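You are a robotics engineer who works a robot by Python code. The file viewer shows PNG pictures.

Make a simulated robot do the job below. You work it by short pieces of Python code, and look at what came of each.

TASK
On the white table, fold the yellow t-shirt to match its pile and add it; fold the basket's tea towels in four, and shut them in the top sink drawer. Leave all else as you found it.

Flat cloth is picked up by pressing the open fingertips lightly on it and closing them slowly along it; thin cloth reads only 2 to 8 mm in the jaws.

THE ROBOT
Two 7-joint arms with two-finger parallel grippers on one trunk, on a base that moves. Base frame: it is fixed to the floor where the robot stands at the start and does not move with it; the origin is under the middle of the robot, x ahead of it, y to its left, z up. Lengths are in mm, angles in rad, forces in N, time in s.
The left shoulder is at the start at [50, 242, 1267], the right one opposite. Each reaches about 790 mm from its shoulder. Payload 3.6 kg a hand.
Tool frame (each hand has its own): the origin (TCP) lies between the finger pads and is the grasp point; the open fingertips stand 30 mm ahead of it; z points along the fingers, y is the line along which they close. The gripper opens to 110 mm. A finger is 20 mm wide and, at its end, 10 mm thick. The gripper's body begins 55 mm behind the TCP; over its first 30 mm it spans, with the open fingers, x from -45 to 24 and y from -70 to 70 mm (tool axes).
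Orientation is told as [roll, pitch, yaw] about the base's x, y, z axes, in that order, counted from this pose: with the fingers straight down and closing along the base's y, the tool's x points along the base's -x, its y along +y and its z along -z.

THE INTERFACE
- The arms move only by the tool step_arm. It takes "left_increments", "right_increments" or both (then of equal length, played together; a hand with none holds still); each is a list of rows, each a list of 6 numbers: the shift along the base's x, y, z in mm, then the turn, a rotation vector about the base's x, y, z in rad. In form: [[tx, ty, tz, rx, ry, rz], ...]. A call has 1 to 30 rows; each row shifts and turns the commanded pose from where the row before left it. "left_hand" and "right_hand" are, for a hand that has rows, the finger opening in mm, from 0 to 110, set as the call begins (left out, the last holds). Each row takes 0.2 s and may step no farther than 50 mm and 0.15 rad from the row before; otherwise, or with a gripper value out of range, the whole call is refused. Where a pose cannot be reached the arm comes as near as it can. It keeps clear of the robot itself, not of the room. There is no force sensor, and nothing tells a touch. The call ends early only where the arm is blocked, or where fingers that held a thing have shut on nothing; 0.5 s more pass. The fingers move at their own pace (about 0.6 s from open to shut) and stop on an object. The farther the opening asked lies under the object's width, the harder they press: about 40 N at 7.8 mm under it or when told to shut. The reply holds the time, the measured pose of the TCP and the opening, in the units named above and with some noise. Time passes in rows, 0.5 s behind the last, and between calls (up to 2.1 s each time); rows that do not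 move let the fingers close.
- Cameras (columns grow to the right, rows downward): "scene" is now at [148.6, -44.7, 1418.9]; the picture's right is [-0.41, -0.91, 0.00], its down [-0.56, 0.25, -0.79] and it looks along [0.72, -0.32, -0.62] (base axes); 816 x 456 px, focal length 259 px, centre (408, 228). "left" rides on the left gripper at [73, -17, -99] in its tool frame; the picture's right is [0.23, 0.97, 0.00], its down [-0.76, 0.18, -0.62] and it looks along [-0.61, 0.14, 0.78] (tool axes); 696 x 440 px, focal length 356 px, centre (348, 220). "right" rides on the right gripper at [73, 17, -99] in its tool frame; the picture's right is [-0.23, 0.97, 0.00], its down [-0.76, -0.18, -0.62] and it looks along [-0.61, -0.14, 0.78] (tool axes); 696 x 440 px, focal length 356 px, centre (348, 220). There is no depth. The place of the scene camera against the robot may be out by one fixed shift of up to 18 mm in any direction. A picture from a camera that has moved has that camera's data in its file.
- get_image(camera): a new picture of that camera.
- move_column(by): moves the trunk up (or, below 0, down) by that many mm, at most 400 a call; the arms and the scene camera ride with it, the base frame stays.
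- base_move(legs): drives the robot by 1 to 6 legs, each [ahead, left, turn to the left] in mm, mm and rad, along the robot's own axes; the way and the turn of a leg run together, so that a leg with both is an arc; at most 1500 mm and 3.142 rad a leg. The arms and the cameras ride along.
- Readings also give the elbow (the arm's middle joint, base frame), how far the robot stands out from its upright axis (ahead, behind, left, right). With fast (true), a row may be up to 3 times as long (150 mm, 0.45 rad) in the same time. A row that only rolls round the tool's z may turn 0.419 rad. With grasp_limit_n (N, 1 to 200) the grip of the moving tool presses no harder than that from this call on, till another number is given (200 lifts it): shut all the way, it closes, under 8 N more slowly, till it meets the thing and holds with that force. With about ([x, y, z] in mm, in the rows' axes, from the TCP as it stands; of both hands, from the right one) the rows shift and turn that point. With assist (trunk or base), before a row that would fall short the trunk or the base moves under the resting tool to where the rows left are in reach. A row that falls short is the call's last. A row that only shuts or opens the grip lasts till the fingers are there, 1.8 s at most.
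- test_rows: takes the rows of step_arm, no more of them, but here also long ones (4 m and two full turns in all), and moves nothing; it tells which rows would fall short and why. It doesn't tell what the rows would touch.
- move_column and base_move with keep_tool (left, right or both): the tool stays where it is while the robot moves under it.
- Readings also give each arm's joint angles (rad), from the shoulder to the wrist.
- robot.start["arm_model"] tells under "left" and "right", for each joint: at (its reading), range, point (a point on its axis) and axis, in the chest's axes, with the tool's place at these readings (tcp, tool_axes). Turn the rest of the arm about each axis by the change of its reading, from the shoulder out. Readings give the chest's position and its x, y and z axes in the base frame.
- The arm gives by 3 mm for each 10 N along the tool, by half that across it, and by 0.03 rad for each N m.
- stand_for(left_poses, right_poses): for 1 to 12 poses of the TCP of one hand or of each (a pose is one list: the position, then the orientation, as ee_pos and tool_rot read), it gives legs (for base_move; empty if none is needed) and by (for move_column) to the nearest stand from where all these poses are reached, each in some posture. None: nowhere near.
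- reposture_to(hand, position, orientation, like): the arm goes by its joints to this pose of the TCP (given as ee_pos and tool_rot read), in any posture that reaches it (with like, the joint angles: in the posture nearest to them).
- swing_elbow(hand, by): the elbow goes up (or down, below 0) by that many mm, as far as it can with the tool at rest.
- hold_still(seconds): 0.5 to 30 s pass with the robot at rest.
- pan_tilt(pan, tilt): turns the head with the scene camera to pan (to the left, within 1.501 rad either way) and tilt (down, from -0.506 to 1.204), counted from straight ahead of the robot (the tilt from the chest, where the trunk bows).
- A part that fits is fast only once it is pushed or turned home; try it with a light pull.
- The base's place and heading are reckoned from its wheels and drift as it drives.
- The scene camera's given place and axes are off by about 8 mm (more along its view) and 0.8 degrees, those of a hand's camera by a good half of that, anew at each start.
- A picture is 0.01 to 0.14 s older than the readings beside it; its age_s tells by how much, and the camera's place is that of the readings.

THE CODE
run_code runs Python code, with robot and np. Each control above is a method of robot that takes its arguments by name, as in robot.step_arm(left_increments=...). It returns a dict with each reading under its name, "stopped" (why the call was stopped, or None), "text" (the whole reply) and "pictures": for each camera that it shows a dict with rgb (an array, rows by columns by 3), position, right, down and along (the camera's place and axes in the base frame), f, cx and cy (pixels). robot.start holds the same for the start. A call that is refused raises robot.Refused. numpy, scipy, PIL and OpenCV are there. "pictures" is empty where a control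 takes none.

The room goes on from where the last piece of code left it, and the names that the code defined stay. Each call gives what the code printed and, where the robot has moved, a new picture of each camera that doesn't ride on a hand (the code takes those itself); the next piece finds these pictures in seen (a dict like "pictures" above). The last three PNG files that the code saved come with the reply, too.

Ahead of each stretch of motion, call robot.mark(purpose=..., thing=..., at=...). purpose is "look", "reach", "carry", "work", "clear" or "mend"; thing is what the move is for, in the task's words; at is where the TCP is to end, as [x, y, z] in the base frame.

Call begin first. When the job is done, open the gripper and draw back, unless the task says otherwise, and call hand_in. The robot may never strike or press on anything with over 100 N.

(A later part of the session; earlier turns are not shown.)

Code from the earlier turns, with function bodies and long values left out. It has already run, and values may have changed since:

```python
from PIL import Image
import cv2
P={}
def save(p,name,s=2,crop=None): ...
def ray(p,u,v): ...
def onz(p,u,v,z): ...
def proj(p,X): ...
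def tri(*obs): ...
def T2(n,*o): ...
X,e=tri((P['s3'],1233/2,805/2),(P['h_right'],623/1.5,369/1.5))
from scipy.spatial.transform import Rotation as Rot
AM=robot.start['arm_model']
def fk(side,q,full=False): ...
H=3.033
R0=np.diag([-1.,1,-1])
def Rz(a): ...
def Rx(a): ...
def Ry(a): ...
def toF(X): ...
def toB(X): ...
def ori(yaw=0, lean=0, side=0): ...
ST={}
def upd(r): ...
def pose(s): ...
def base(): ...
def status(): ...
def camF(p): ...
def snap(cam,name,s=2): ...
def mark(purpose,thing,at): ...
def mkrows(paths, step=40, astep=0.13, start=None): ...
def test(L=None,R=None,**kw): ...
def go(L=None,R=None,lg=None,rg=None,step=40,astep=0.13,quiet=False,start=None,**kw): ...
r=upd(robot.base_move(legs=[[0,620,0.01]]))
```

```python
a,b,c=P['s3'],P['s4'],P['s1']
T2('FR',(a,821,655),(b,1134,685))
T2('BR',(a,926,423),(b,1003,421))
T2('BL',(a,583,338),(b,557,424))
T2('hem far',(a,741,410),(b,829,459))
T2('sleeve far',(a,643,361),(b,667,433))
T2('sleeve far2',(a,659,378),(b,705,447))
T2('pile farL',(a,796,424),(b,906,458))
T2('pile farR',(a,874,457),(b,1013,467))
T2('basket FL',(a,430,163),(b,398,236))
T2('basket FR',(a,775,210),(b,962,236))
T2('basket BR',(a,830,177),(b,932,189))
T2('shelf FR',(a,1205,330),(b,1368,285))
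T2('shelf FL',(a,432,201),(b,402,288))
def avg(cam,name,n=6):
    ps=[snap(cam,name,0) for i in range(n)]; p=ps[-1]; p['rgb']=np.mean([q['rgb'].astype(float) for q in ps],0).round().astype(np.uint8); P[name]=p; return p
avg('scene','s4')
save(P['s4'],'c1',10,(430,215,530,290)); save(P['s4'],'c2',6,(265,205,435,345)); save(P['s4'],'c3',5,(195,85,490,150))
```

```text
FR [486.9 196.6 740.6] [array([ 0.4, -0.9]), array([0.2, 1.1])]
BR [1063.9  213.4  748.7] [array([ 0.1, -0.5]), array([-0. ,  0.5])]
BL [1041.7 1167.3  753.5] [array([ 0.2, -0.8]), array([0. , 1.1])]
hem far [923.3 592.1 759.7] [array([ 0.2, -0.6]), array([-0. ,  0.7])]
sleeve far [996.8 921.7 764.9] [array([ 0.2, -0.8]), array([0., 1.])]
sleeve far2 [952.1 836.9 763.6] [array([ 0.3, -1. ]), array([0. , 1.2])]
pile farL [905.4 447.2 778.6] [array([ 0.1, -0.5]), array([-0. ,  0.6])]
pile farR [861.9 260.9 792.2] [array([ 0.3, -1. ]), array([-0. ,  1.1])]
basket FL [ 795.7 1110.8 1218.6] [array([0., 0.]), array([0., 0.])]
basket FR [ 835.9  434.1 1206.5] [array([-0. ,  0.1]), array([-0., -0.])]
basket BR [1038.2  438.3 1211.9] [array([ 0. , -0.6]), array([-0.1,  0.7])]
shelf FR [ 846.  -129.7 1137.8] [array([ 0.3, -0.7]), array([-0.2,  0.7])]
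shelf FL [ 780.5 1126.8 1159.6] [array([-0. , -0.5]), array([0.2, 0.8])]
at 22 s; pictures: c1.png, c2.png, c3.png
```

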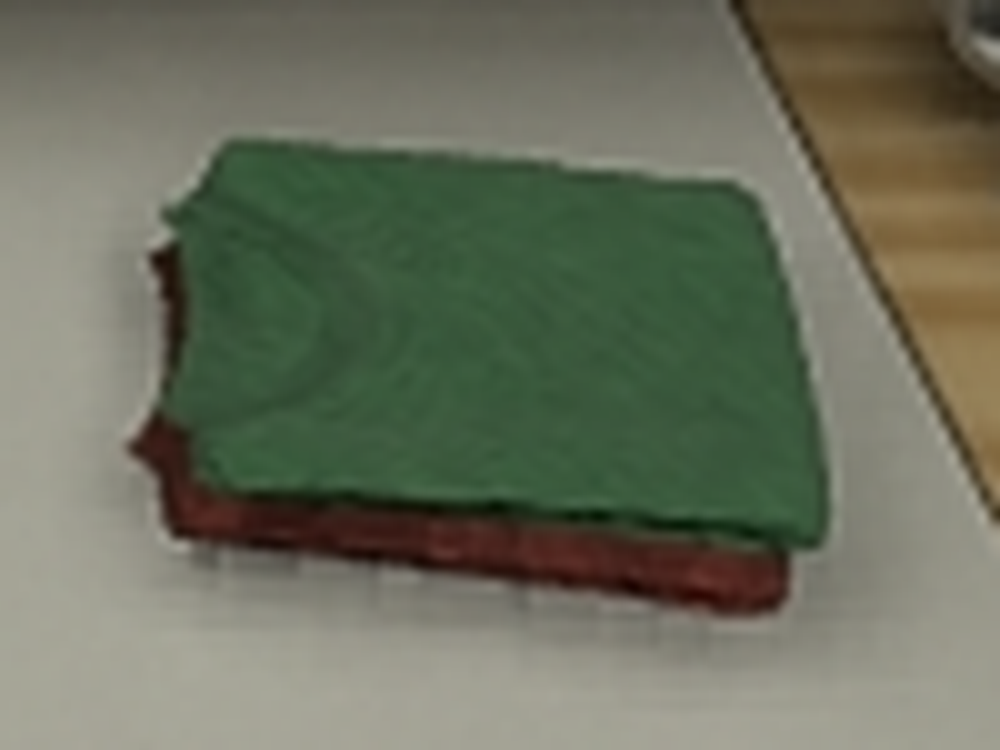

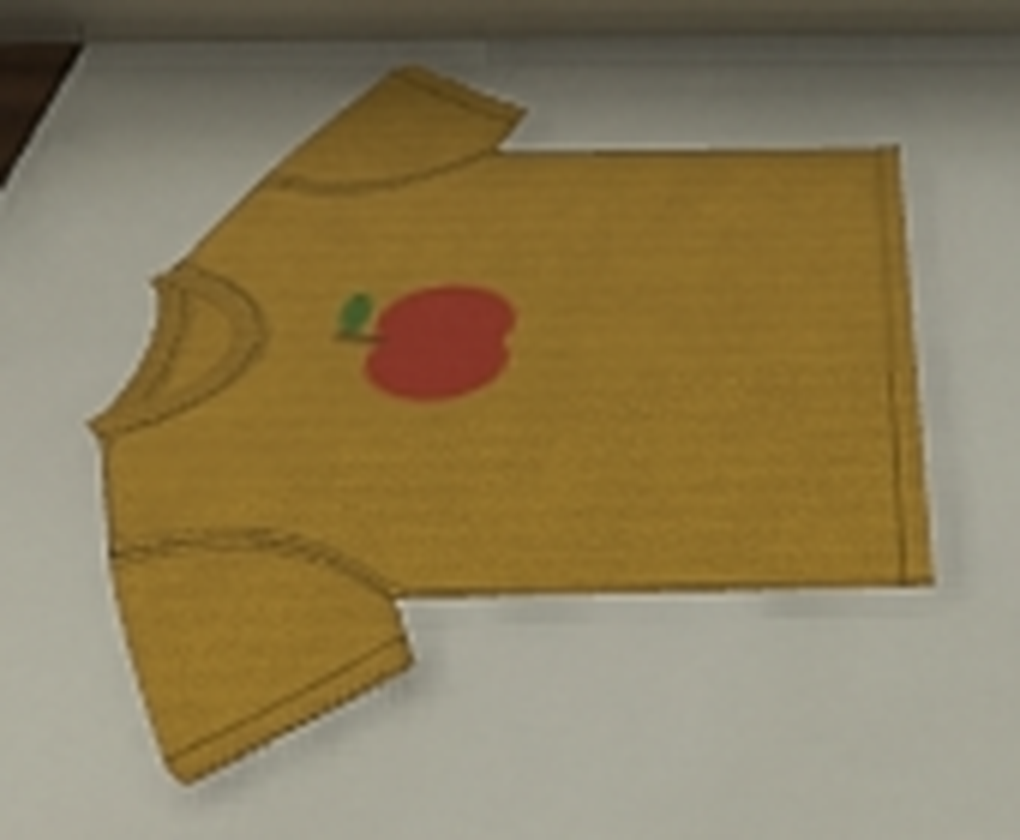

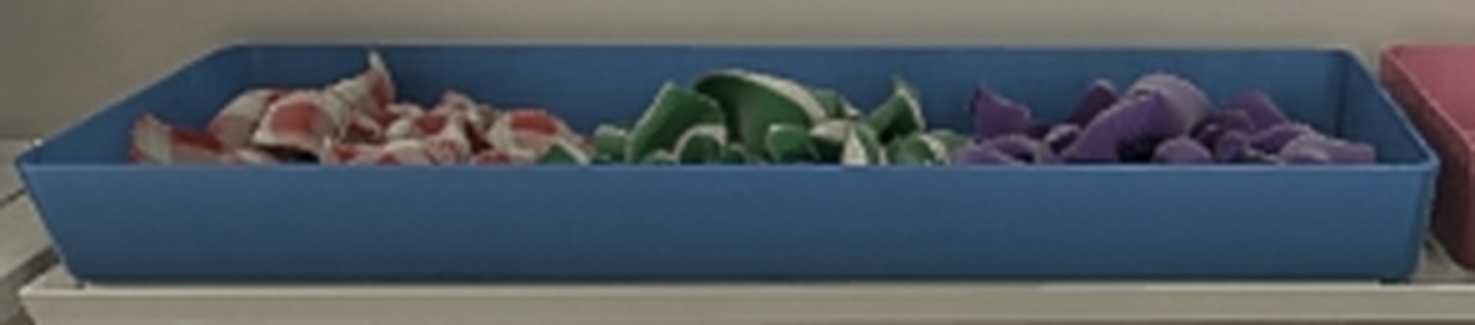

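```python
ZT=750
def top(p,name,z=None,xr=(430,1100),yr=(130,1230),s=1.2,grid=50,marks=(),ret=False):
    z=ZT if z is None else z
    W=int((yr[1]-yr[0])*s);Hh=int((xr[1]-xr[0])*s)
    yy,xx=np.meshgrid(yr[1]-np.arange(W)/s,xr[1]-np.arange(Hh)/s)
    d=np.stack([xx,yy,np.full_like(xx,z)],-1)-p['position']; zz=d@p['along']
    u=p['cx']+p['f']*(d@p['right'])/zz-0.5; v=p['cy']+p['f']*(d@p['down'])/zz-0.5; u[zz<=0]=-10
    im=cv2.remap(p['rgb'],u.astype(np.float32),v.astype(np.float32),cv2.INTER_CUBIC)
    if ret: return im
    im=np.clip(im.astype(float)*1.25,0,255).astype(np.uint8)
    o=im.copy()
    for x in range(int(np.ceil(xr[0]/grid))*grid,int(xr[1]),grid):
        j=int((xr[1]-x)*s); cv2.line(o,(0,j),(W,j),(0,255,255),1); cv2.putText(im,str(x),(2,j-2),0,0.45,(0,0,255),1);cv2.putText(o,str(x),(2,j-2),0,0.45,(0,0,255),1)
    for y in range(int(np.ceil(yr[0]/grid))*grid,int(yr[1]),grid):
        i=int((yr[1]-y)*s); cv2.line(o,(i,0),(i,Hh),(0,255,255),1); cv2.putText(im,str(y),(i+2,12),0,0.45,(0,0,255),1);cv2.putText(o,str(y),(i+2,12),0,0.45,(0,0,255),1)
    im=cv2.addWeighted(im,0.75,o,0.25,0)
    for m in marks: cv2.circle(im,(int((yr[1]-m[1])*s),int((xr[1]-m[0])*s)),4,(255,0,255),1)
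    Image.fromarray(im).save(name+'.png')
top(P['s4'],'t1',s=1.4)
b=P['s4']
for n,(u,v) in dict(hemfar=(900,146),hemnear=(935,581),pitfar=(497,152),pitnear=(398,597),slfar1=(408,65),slfar2=(527,110),slnear1=(185,785),slnear2=(414,661),colfar=(152,280),colnear=(88,425),shfar=(265,183),shnear=(110,555)).items(): print(n,onz(b,265+u/6,205+v/6,755))
for n,(u,v) in dict(a=(225,142),b=(750,185),c=(828,545),d=(205,488),col1=(163,212),col2=(160,412)).items(): print(n,onz(b,430+u/10,215+v/10,785))
for n,(u,v) in dict(c=(785,612),d=(170,535)).items(): print(n,onz(b,430+u/10,215+v/10,755))
print(robot.stand_for(left_poses=[list(toB([980,880,780]))+[0,0,H]],right_poses=[list(toB([925,600,780]))+[0,0,H]])['text'])
```

```text
hemfar [934.2 589.8 755. ]
hemnear [604.6 579.1 755. ]
pitfar [928.  852.4 755. ]
pitnear [595.3 841.3 755. ]
slfar1 [1020.8  931.   755. ]
slfar2 [971.3 839.9 755. ]
slnear1 [500.1 913.6 755. ]
slnear2 [560.8 825.9 755. ]
colfar [ 811.3 1036.5  755. ]
colnear [ 701.8 1033.   755. ]
shfar [897.6 994.6 755. ]
shnear [619.3 990.6 755. ]
a [900.  450.5 785. ]
b [875.8 260.6 785. ]
c [703.4 285.1 785. ]
d [727.3 479.5 785. ]
col1 [860.8 478.1 785. ]
col2 [761.  490.3 785. ]
c [700.9 291.9 755. ]
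d [733.3 487.2 755. ]
legs: None
by: None
at 22 s; pictures: scene, t1.png
```

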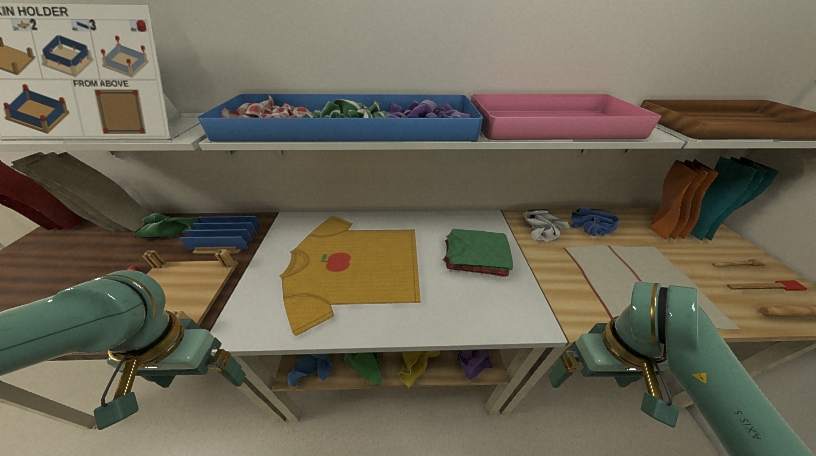

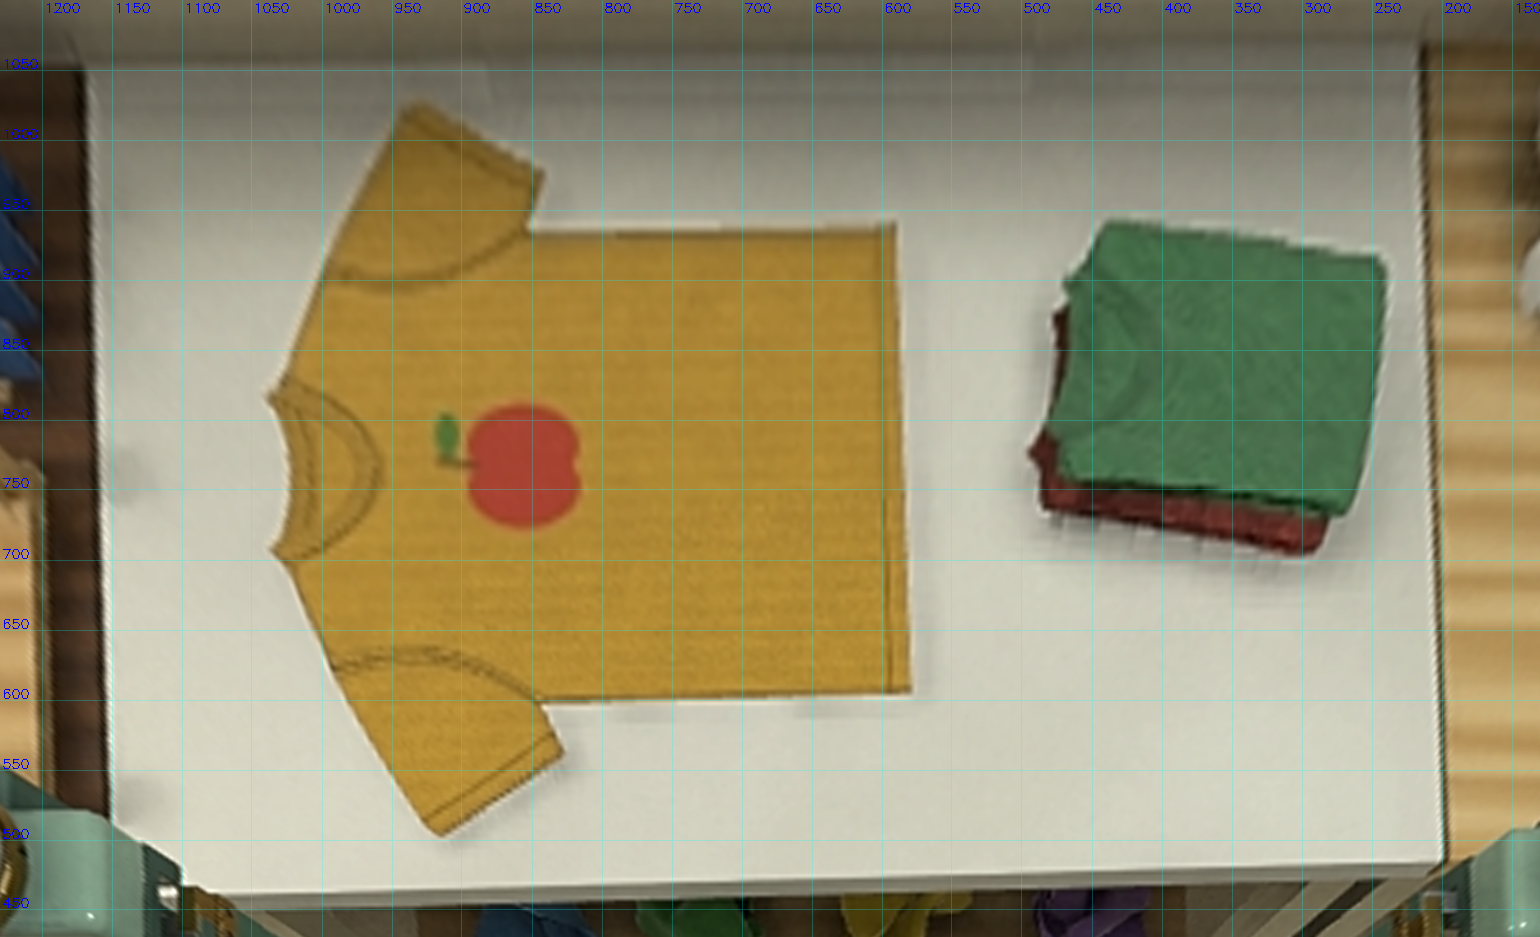

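```python
def pB(p,R): return [float(x) for x in np.r_[toB(p),Rot.from_matrix(Rz(H)@R@R0).as_euler('xyz')]]
def stand(L=None,R=None):
    a={}
    if L: a['left_poses']=[pB(*w[:2]) for w in L]
    if R: a['right_poses']=[pB(*w[:2]) for w in R]
    r=robot.stand_for(**a); return r['legs'],r['by']
for lean in (0,0.5):
  for X in (600,700,800,850,900,950,1000):
    print(lean,X,stand([([X,950,780],ori(0,lean))],[([X,600,780],ori(0,lean))]))
T2('lowshelf',(P['s3'],795,728),(P['s4'],1017,765))
T2('foot',(P['s3'],818,808),(P['s4'],998,828))
print(onz(P['s4'],998/2,828/2,0),onz(P['s4'],575/2,842/2,0))
```

```text
0 600 ([[75.0, 0.0, 0.0]], -200.0)
0 700 ([[75.0, 75.0, 0.0]], -300.0)
0 800 ([[225.0, 75.0, 0.0]], -200.0)
0 850 ([[225.0, 150.0, 0.0]], -200.0)
0 900 ([[225.0, 150.0, 0.0]], -200.0)
0 950 (None, None)
0 1000 (None, None)
0.5 600 ([], -200.0)
0.5 700 ([[75.0, 0.0, 0.0]], -200.0)
0.5 800 ([[150.0, 75.0, 0.0]], -200.0)
0.5 850 ([[150.0, 75.0, 0.0]], -300.0)
0.5 900 ([[225.0, 150.0, 0.0]], -200.0)
0.5 950 ([[225.0, 150.0, 0.0]], -200.0)
0.5 1000 (None, None)
lowshelf [508.4 257.5 393.7] [array([ 0.5, -1.1]), array([0.2, 1.4])]
foot [506.2 206.8  19.8] [array([ 0.5, -1.4]), array([0.2, 1.6])]
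[517.4 200.5   0. ] [ 490.2 1159.     0. ]
at 22 s; pictures: scene
```

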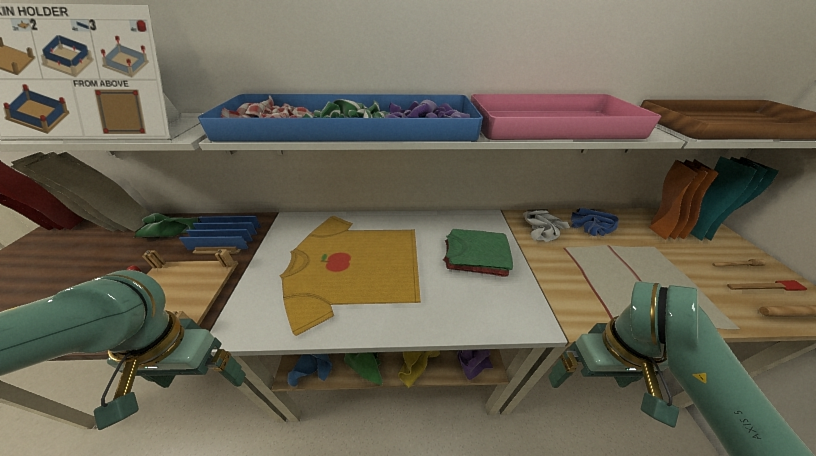

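```python
mark('look','white table',pose('left')[0])
upd(robot.pan_tilt(pan=0,tilt=1.2)); p=avg('scene','s5',3); save(p,'s5'); print(p['position'],p['along'])
```

```text
[ 120.9  616.7 1370.8] [ 0.4  0.  -0.9]
at 23 s; pictures: scene, s5.png
```

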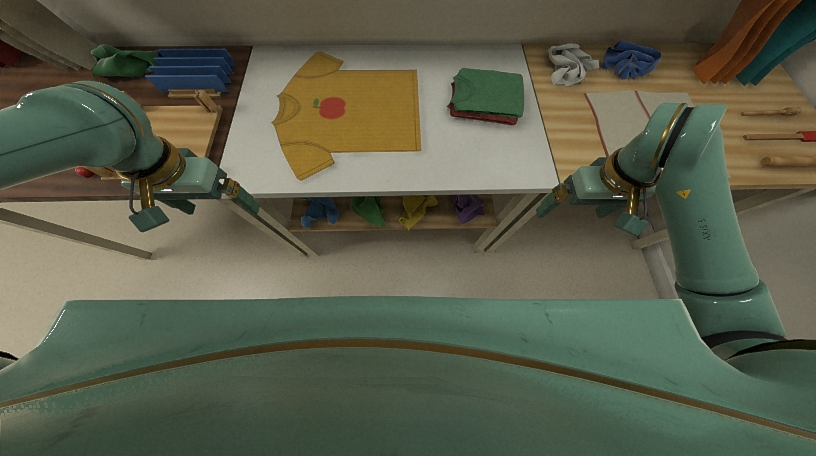

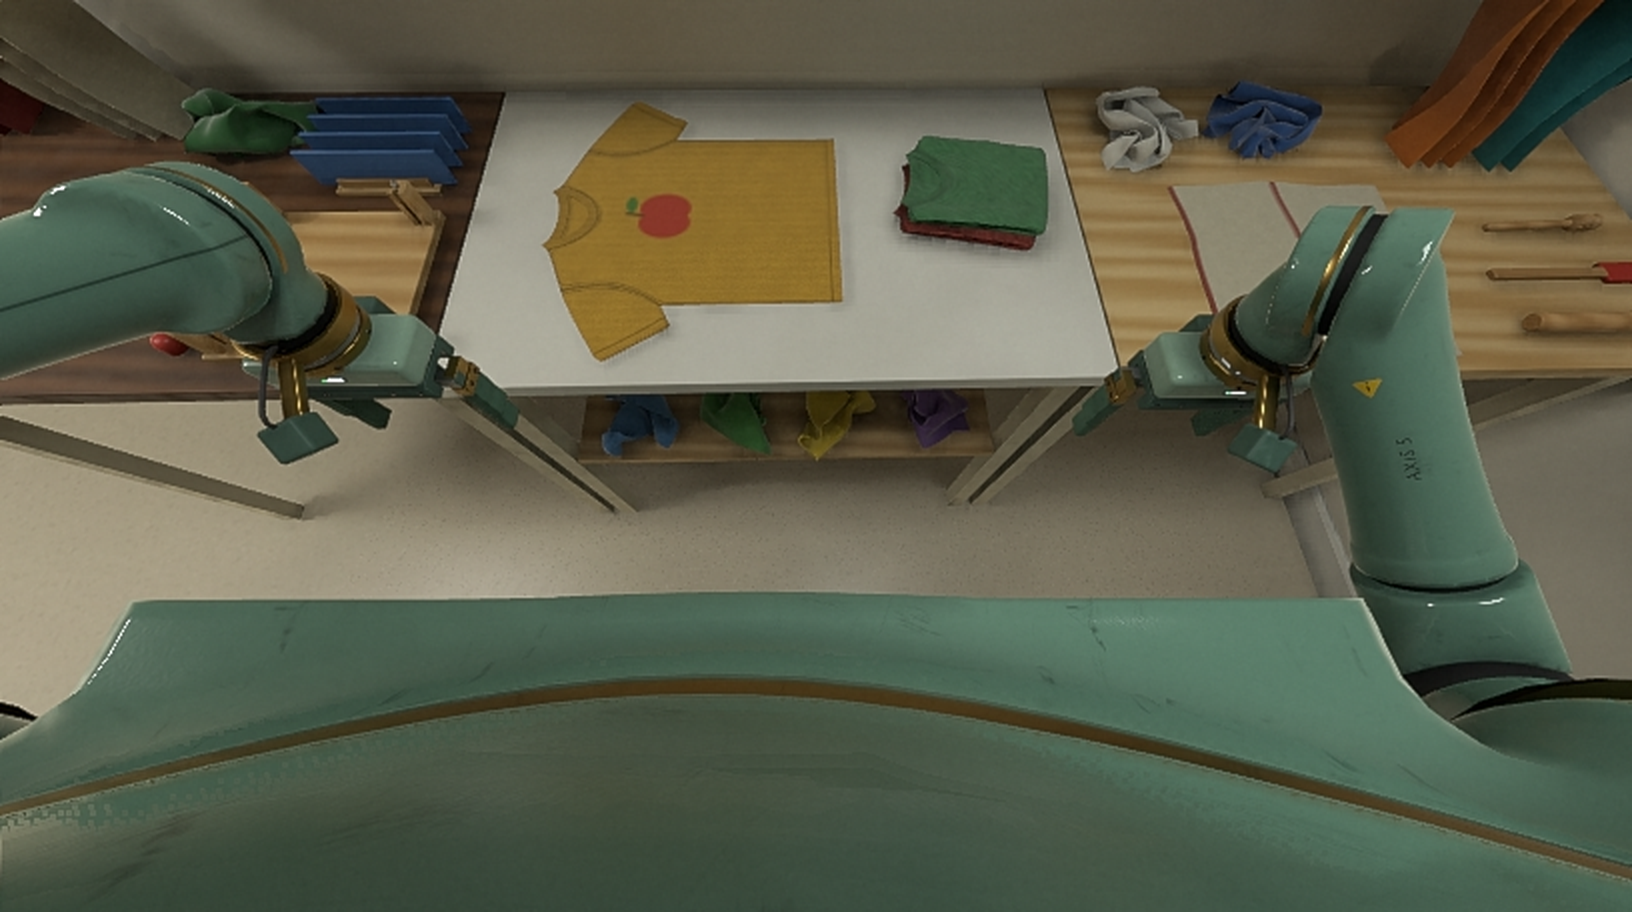

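```python
for Y in (1500,1900): print('lateral',Y,stand([([400,Y+170,900],ori())],[([400,Y-170,900],ori())]))
for z in (780,900,1100,1300):
  out=[]
  for X in (850,900,925,950,1000,1050,1100):
    out.append((X,stand([([X,950,z],ori(0,0.0 if z<800 else 1.2))],[([X,600,z],ori(0,0.0 if z<800 else 1.2))])))
  print(z,out)
print(test(L=[([680,1000,780],ori(-1.57))],R=[([680,600,780],ori(1.57))]))
```

```text
lateral 1500 ([[75.0, 600.0, 0.0]], 0.0)
lateral 1900 ([[150.0, 975.0, 0.0]], 0.0)
780 [(850, ([[225.0, 150.0, 0.0]], -200.0)), (900, ([[225.0, 150.0, 0.0]], -200.0)), (925, (None, None)), (950, (None, None)), (1000, (None, None)), (1050, (None, None)), (1100, (None, None))]
900 [(850, ([[75.0, 0.0, 0.0]], -300.0)), (900, ([[150.0, 75.0, 0.0]], -200.0)), (925, ([[150.0, 75.0, 0.0]], -300.0)), (950, ([[150.0, 75.0, 0.0]], -300.0)), (1000, ([[225.0, 150.0, 0.0]], -200.0)), (1050, ([[225.0, 150.0, 0.0]], -200.0)), (1100, (None, None))]
1100 [(850, ([[150.0, 75.0, 0.0]], -100.0)), (900, ([[225.0, 75.0, 0.0]], 0.0)), (925, ([[225.0, 150.0, 0.0]], 0.0)), (950, ([[225.0, 150.0, 0.0]], -100.0)), (1000, ([[225.0, 150.0, 0.0]], -200.0)), (1050, ([[225.0, 150.0, 0.0]], -200.0)), (1100, (None, None))]
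1300 [(850, ([[225.0, 0.0, 0.0]], 0.0)), (900, ([[225.0, 75.0, 0.0]], 0.0)), (925, ([[225.0, 150.0, 0.0]], 0.0)), (950, ([[225.0, 150.0, 0.0]], 0.0)), (1000, ([[225.0, 150.0, 0.0]], 0.0)), (1050, (None, None)), (1100, (None, None))]
left hand would fall short: row 1 (row 1: the arm is stretched; short by 104.0 mm and 0.401 rad; the last pose is in reach with the trunk moved by -250.0 mm; with assist the robot looks for a place from which the rows are in reach)
right hand would fall short: row 1 (row 1: the arm is stretched; short by 136.0 mm and 0.419 rad; the last pose is in reach with the trunk moved by -300.0 mm; with assist the robot looks for a place from which the rows are in reach)
at 23 s; pictures: scene
```

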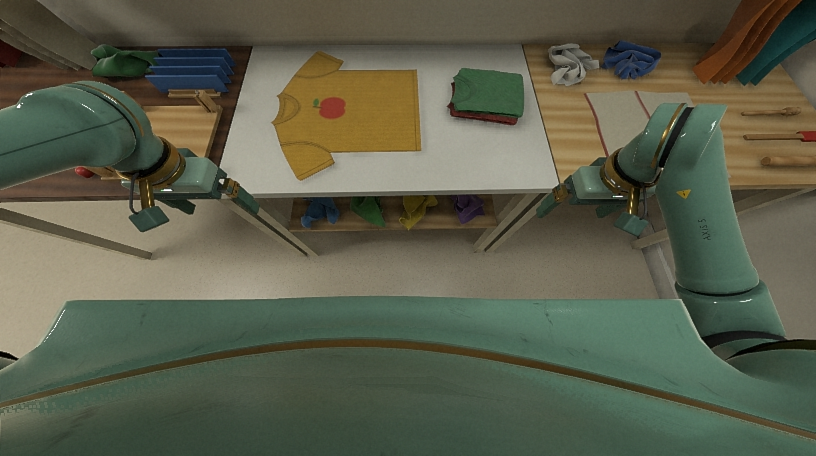

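```python
mark('reach','yellow t-shirt',[530,1120,960])
r=upd(robot.base_move(legs=[[195,175,0.0]])); print(r['stopped'],r['stands out'],r['time'])
r=upd(robot.move_column(by=-150,keep_tool='both')); print(r['stopped'],r['stands out'],r['trunk travel left (down, up)'])
upd(robot.pan_tilt(pan=0,tilt=0.75)); status(); print(ST['head pan, tilt'])
p=avg('scene','s6',4); print(p['position']); top(p,'t1',s=1.4)
snap('left','hl',1.2); snap('right','hr',1.2)
```

```text
None [390.0, 300.0, 610.0, 510.0] 25.9
None [390.0, 300.0, 610.0, 550.0] [-335.0, 428.0]
left [ 530.8 1124.   960.5] rpy [-0.0, 0.0, 0.01] gap 110.0 elb [ 336.2 1336.2 1181.9] q [1.02, 1.4, -1.13, 2.34, 1.9, -1.79, 1.49]
right [531.  452.3 938.5] rpy [0.0, 0.01, -0.01] gap 110.0 elb [ 302.7  322.7 1009. ] q [0.16, 0.82, -0.04, 2.3, 2.82, 2.87, 2.45]
base [204.299, 791.705, -0.003] chest [ 246.   791.3 1223.3] bow 0.117 t 28.5 stopped None
[-0.002, 0.749]
[ 371.8  791.  1364.1]
at 29 s; pictures: scene, t1.png, hl.png, hr.png
```

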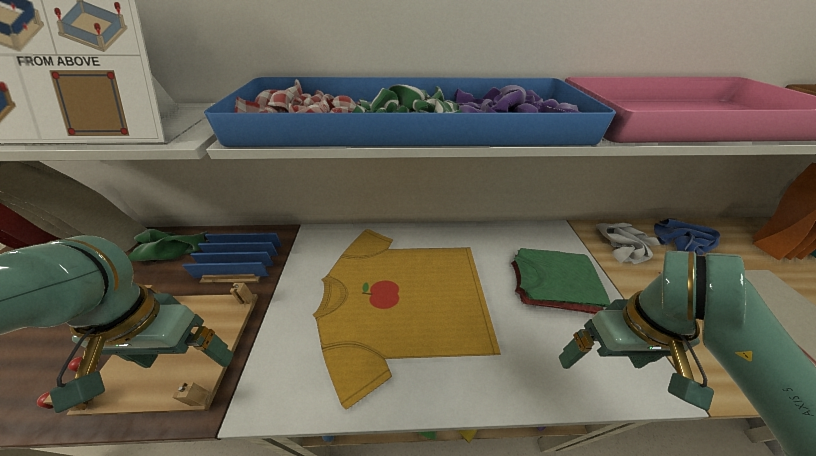

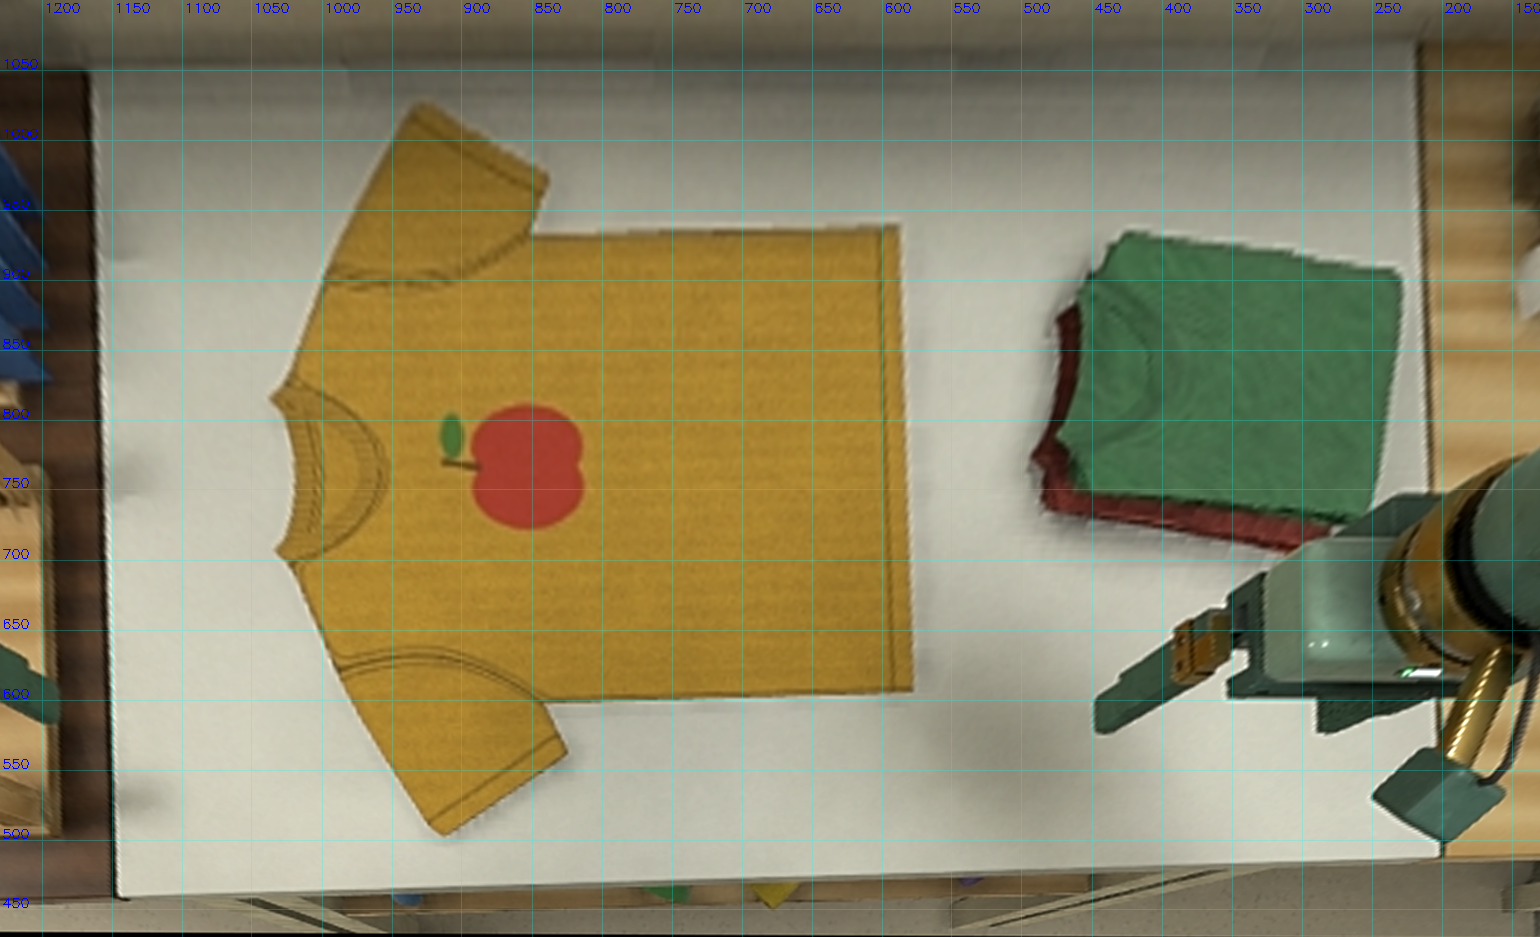

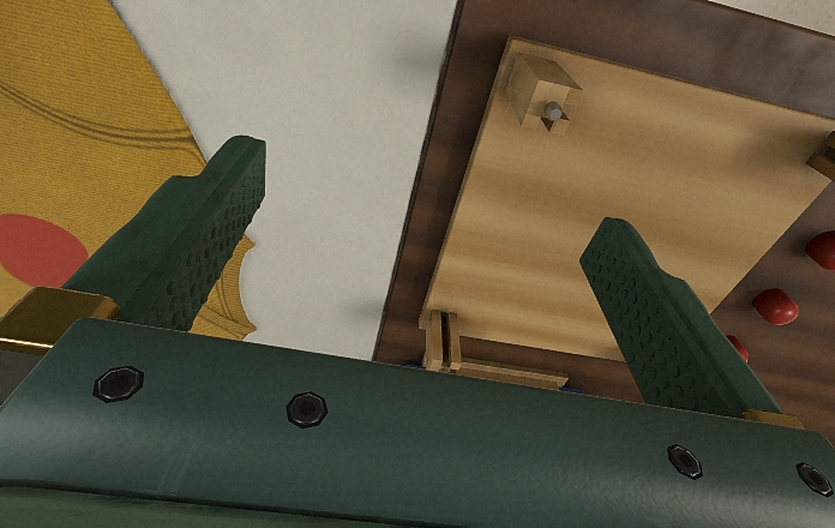

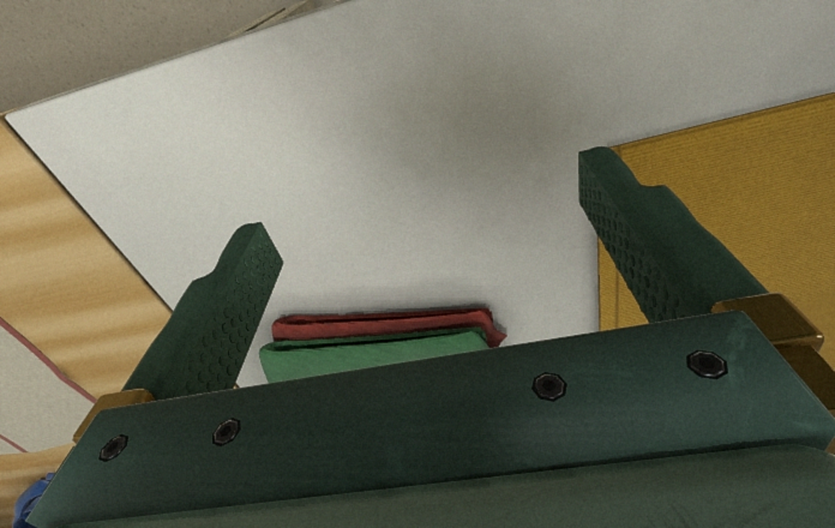

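```python
a,b=P['s4'],P['s6']
print('shelfFL top',tri((a,201,144),(b,207,150)))
print('basket FL',tri((a,199,118),(b,204,112)))
print('basket FR',tri((a,481,118),(b,615,112)))
print('basket BR',tri((a,466,94.5),(b,557,78)))
print('collar near', tri((b,313,316),(P['hl'],256/1.2,241/1.2)),onz(P['hl'],256/1.2,241/1.2,752),onz(b,313,316,752))
print('table FR', tri((b,708,417),(P['hr'],4/1.2,115/1.2)),onz(P['hr'],4/1.2,115/1.2,750))
print(test(L=[([660,1000,900],ori(-1.57)),([680,1000,780],ori(-1.57))],R=[([660,600,900],ori(1.57)),([680,600,780],ori(1.57))]))
top(P['hl'],'t1',xr=(450,900),yr=(800,1250),s=1.6);top(P['hr'],'t2',xr=(450,900),yr=(200,800),s=1.6)
```

```text
shelfFL top (array([ 806.9, 1148.1, 1150.9]), [array([-0.1,  0. ]), array([ 0.2, -0. ])])
basket FL (array([ 817.7, 1127.3, 1212.2]), [array([ 0.2, -0.1]), array([-0.2,  0.3])])
basket FR (array([ 828.2,  436.2, 1208.4]), [array([-0. ,  0.2]), array([ 0.1, -0.2])])
basket BR (array([1066.5,  432.5, 1206.2]), [array([-0. ,  0.4]), array([ 0.1, -0.5])])
collar near (array([ 691.7, 1023.9,  768.5]), [array([0.1, 0.5]), array([0.2, 1.3])]) [ 703.3 1019.   752. ] [ 702. 1031.  752.]
table FR (array([473.2, 295.2, 856. ]), [array([ 3.9, -4.1]), array([ 11.3, -15. ])]) [489.4 175.7 750. ]
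every row is in reach
at 29 s; pictures: scene, t1.png, t2.png
```

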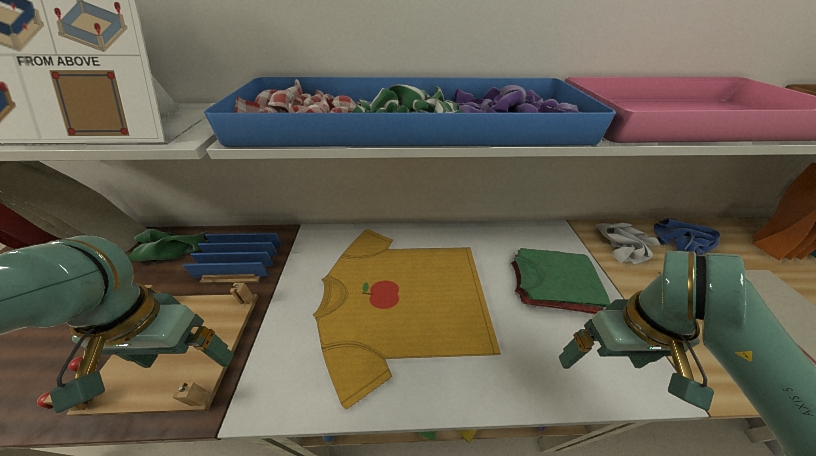

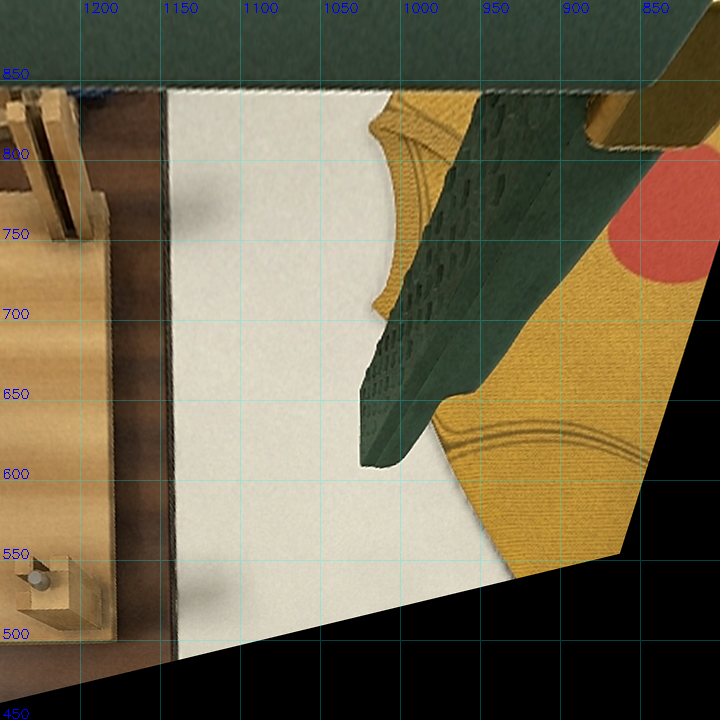

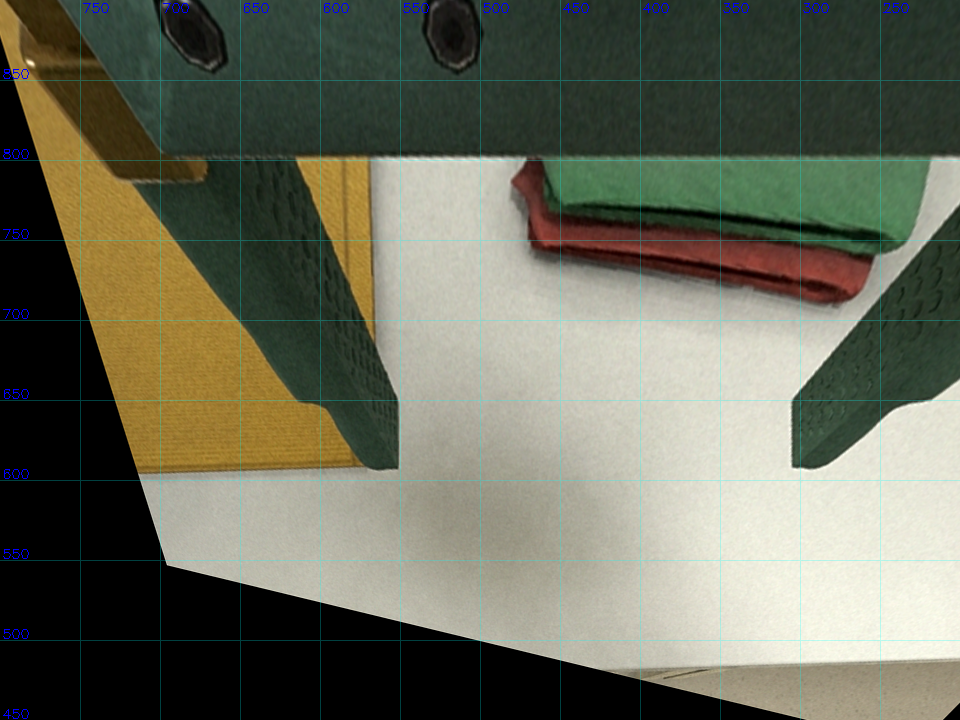

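```python
mark('reach','yellow t-shirt',[671,972,830])
go(L=[([640,1000,900],ori(-1.1)),([671,972,830],ori(-1.54))],R=[([640,560,890],ori(1.1)),([684,582,830],ori(1.60))],lg=48,rg=48)
r=upd(robot.move_column(by=-100,keep_tool='both')); status()
p=avg('scene','s7',4); save(p,'s7',4,(220,180,620,456))
snap('left','hl',0); snap('right','hr',0)
Image.fromarray(np.hstack([P['hl']['rgb'],P['hr']['rgb']])).save('hh.png')
```

```text
left [670.8 972.6 830.3] rpy [0.0, -0.0, -1.54] gap 47.9 elb [ 474.4 1185.3 1040.9] q [0.94, 0.6, -1.15, 1.63, 1.57, -1.89, -0.03]
right [683.8 582.4 829.6] rpy [0.0, 0.0, 1.6] gap 47.9 elb [430.7 451.4 972. ] q [0.62, 0.37, -0.56, 1.58, 2.87, 2.3, 1.24]
base [204.299, 791.705, -0.003] chest [ 246.7  791.3 1221.5] bow 0.119 t 31.6 stopped None
left [671.2 972.9 830.5] rpy [0.0, -0.0, -1.54] gap 47.9 elb [ 515.3 1215.8  988. ] q [1.18, 0.71, -1.15, 1.94, 1.89, -2.13, 0.3]
right [683.8 582.5 829.7] rpy [-0.0, 0.0, 1.6] gap 47.9 elb [481.1 403.4 913. ] q [0.85, 0.54, -0.65, 1.89, 2.86, 2.7, 1.2]
base [204.299, 791.705, -0.003] chest [ 279.4  791.2 1125. ] bow 0.211 t 33.8 stopped None
at 34 s; pictures: scene, s7.png, hh.png
```

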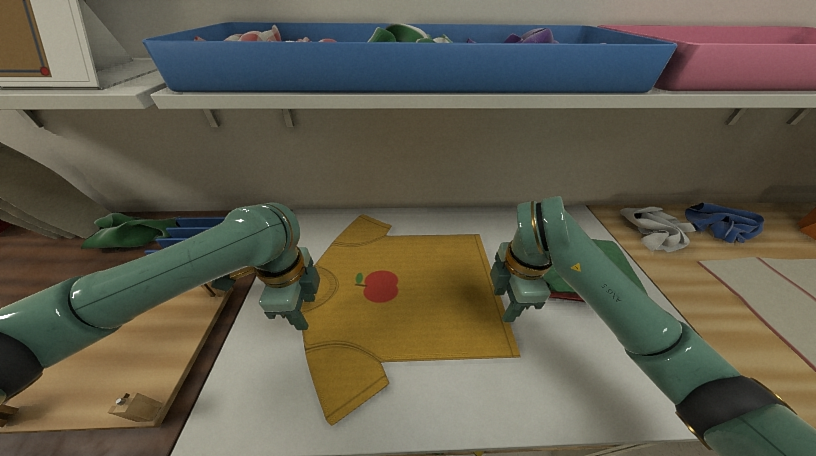

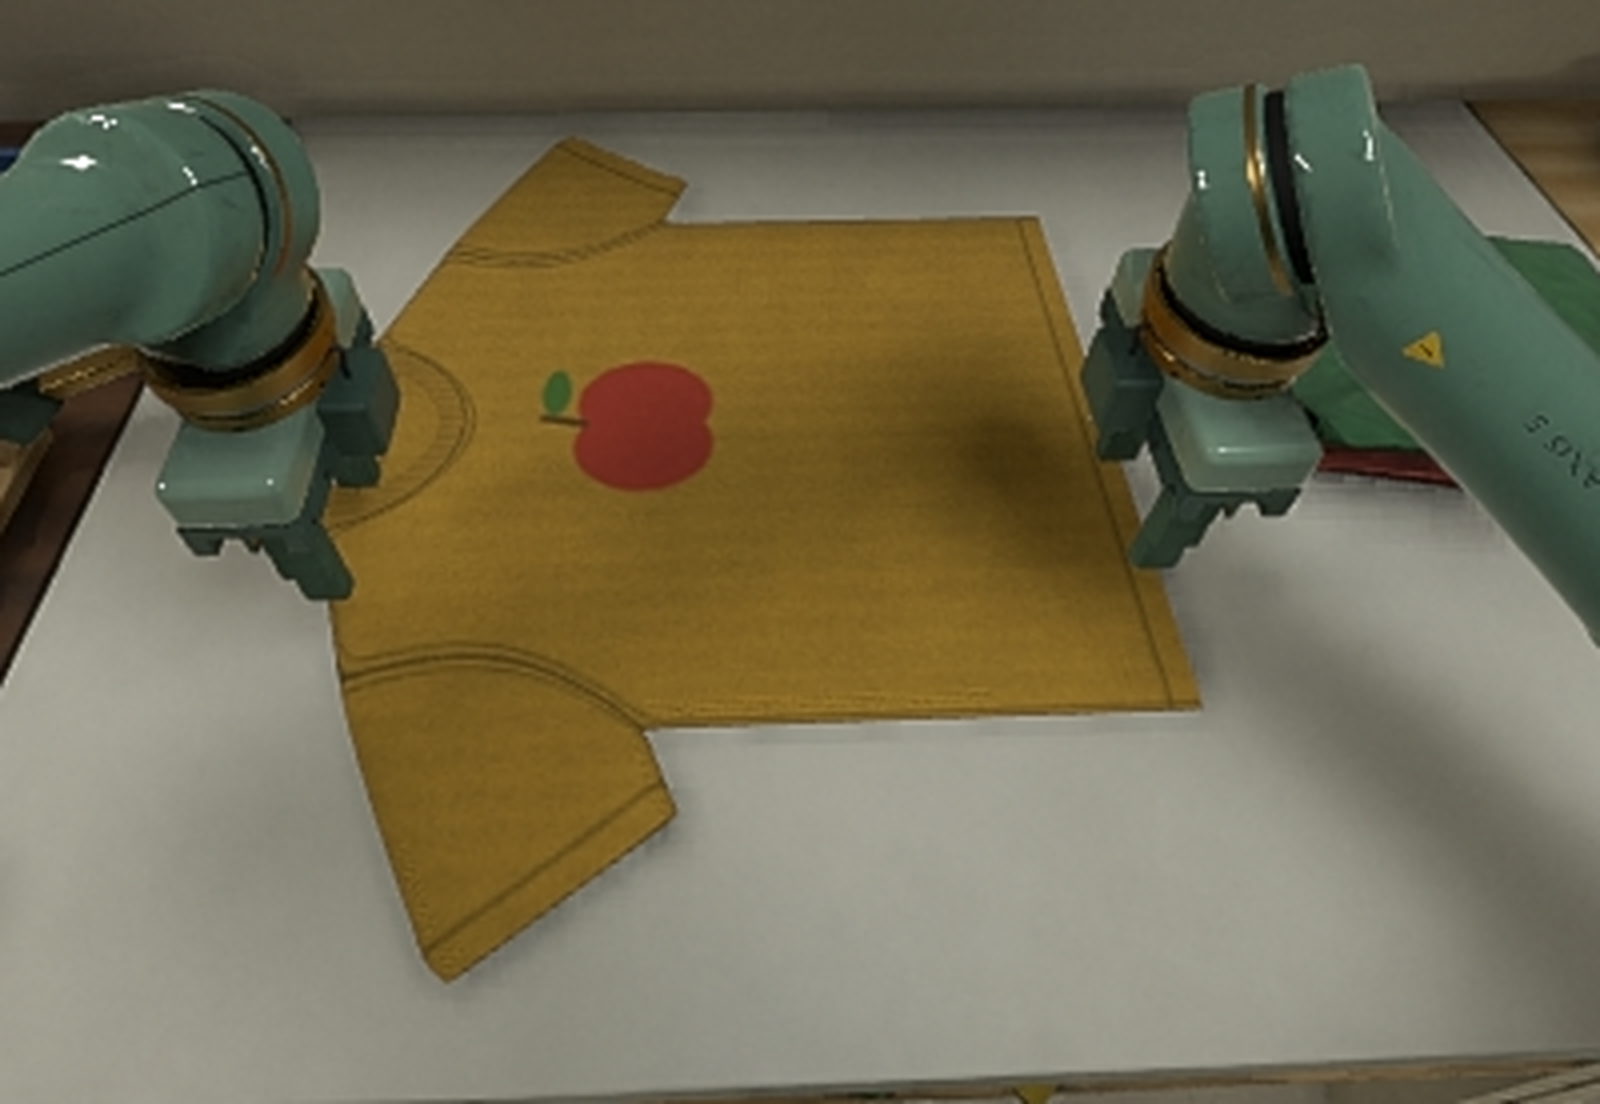

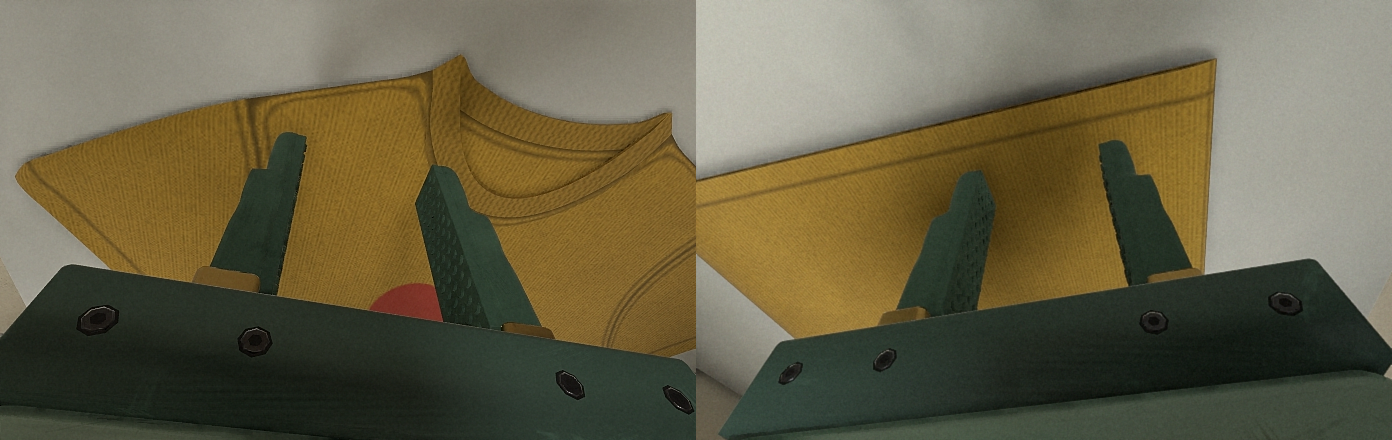

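```python
def tips(s,gap=None):
    p,R=pose(s); g=ST[s+'_finger_gap'] if gap is None else gap
    return [p+R@np.array([x,sg*(g/2+t),30]) for sg in(-1,1) for t in (0,10) for x in(-10,10)]
def over(p,pts,name,s=2,crop=None):
    a=p['rgb']; c=crop or (0,0,a.shape[1],a.shape[0]); a=a[c[1]:c[3],c[0]:c[2]]
    im=cv2.resize(a,None,fx=s,fy=s,interpolation=cv2.INTER_CUBIC); im=np.clip(im*1.25,0,255).astype(np.uint8)
    for X in pts:
        u,v=proj(p,X); cv2.circle(im,(int((u-c[0])*s),int((v-c[1])*s)),2,(255,0,255),-1)
    if name: Image.fromarray(im).save(name+'.png')
    return im
a=over(P['hl'],tips('left'),None,3,(220,40,500,240)); b=over(P['hr'],tips('right'),None,3,(220,40,530,240))
Image.fromarray(np.hstack([a,b])).save('c1.png')
a=over(P['s7'],tips('left'),None,10,(270,290,330,350)); b=over(P['s7'],tips('right'),None,10,(480,280,540,340))
Image.fromarray(np.hstack([a,b])).save('c2.png')
L_,R_,S_=P['hl'],P['hr'],P['s7']
print('collar near',onz(L_,463,56,753),onz(P['s6'],313,316,753))
print('collar far',onz(L_,670,112,753),onz(P['s6'],321.5,279,753))
print('shoulder',onz(L_,245,100,753),onz(S_,220+340/4,180+683/4,753))
print('sleeve',onz(L_,15,172,753),onz(S_,220+445/4,180+981/4,753))
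print('hem',onz(R_,520,59,753),onz(S_,220+1201/4,180+708/4,753))
print(tri((L_,463,56),(P['hl'],463,56)) if 0 else '')
```

```text
collar near [ 714.8 1017.   753. ] [ 701.5 1030.6  753. ]
collar far [ 829.  1019.7  753. ] [ 815.2 1036.4  753. ]
shoulder [619.2 970.4 753. ] [618.3 987.  753. ]
sleeve [496.3 895.  753. ] [502.9 912.3 753. ]
hem [600.1 567.6 753. ] [605.1 578.6 753. ]
at 34 s; pictures: c1.png, c2.png
```

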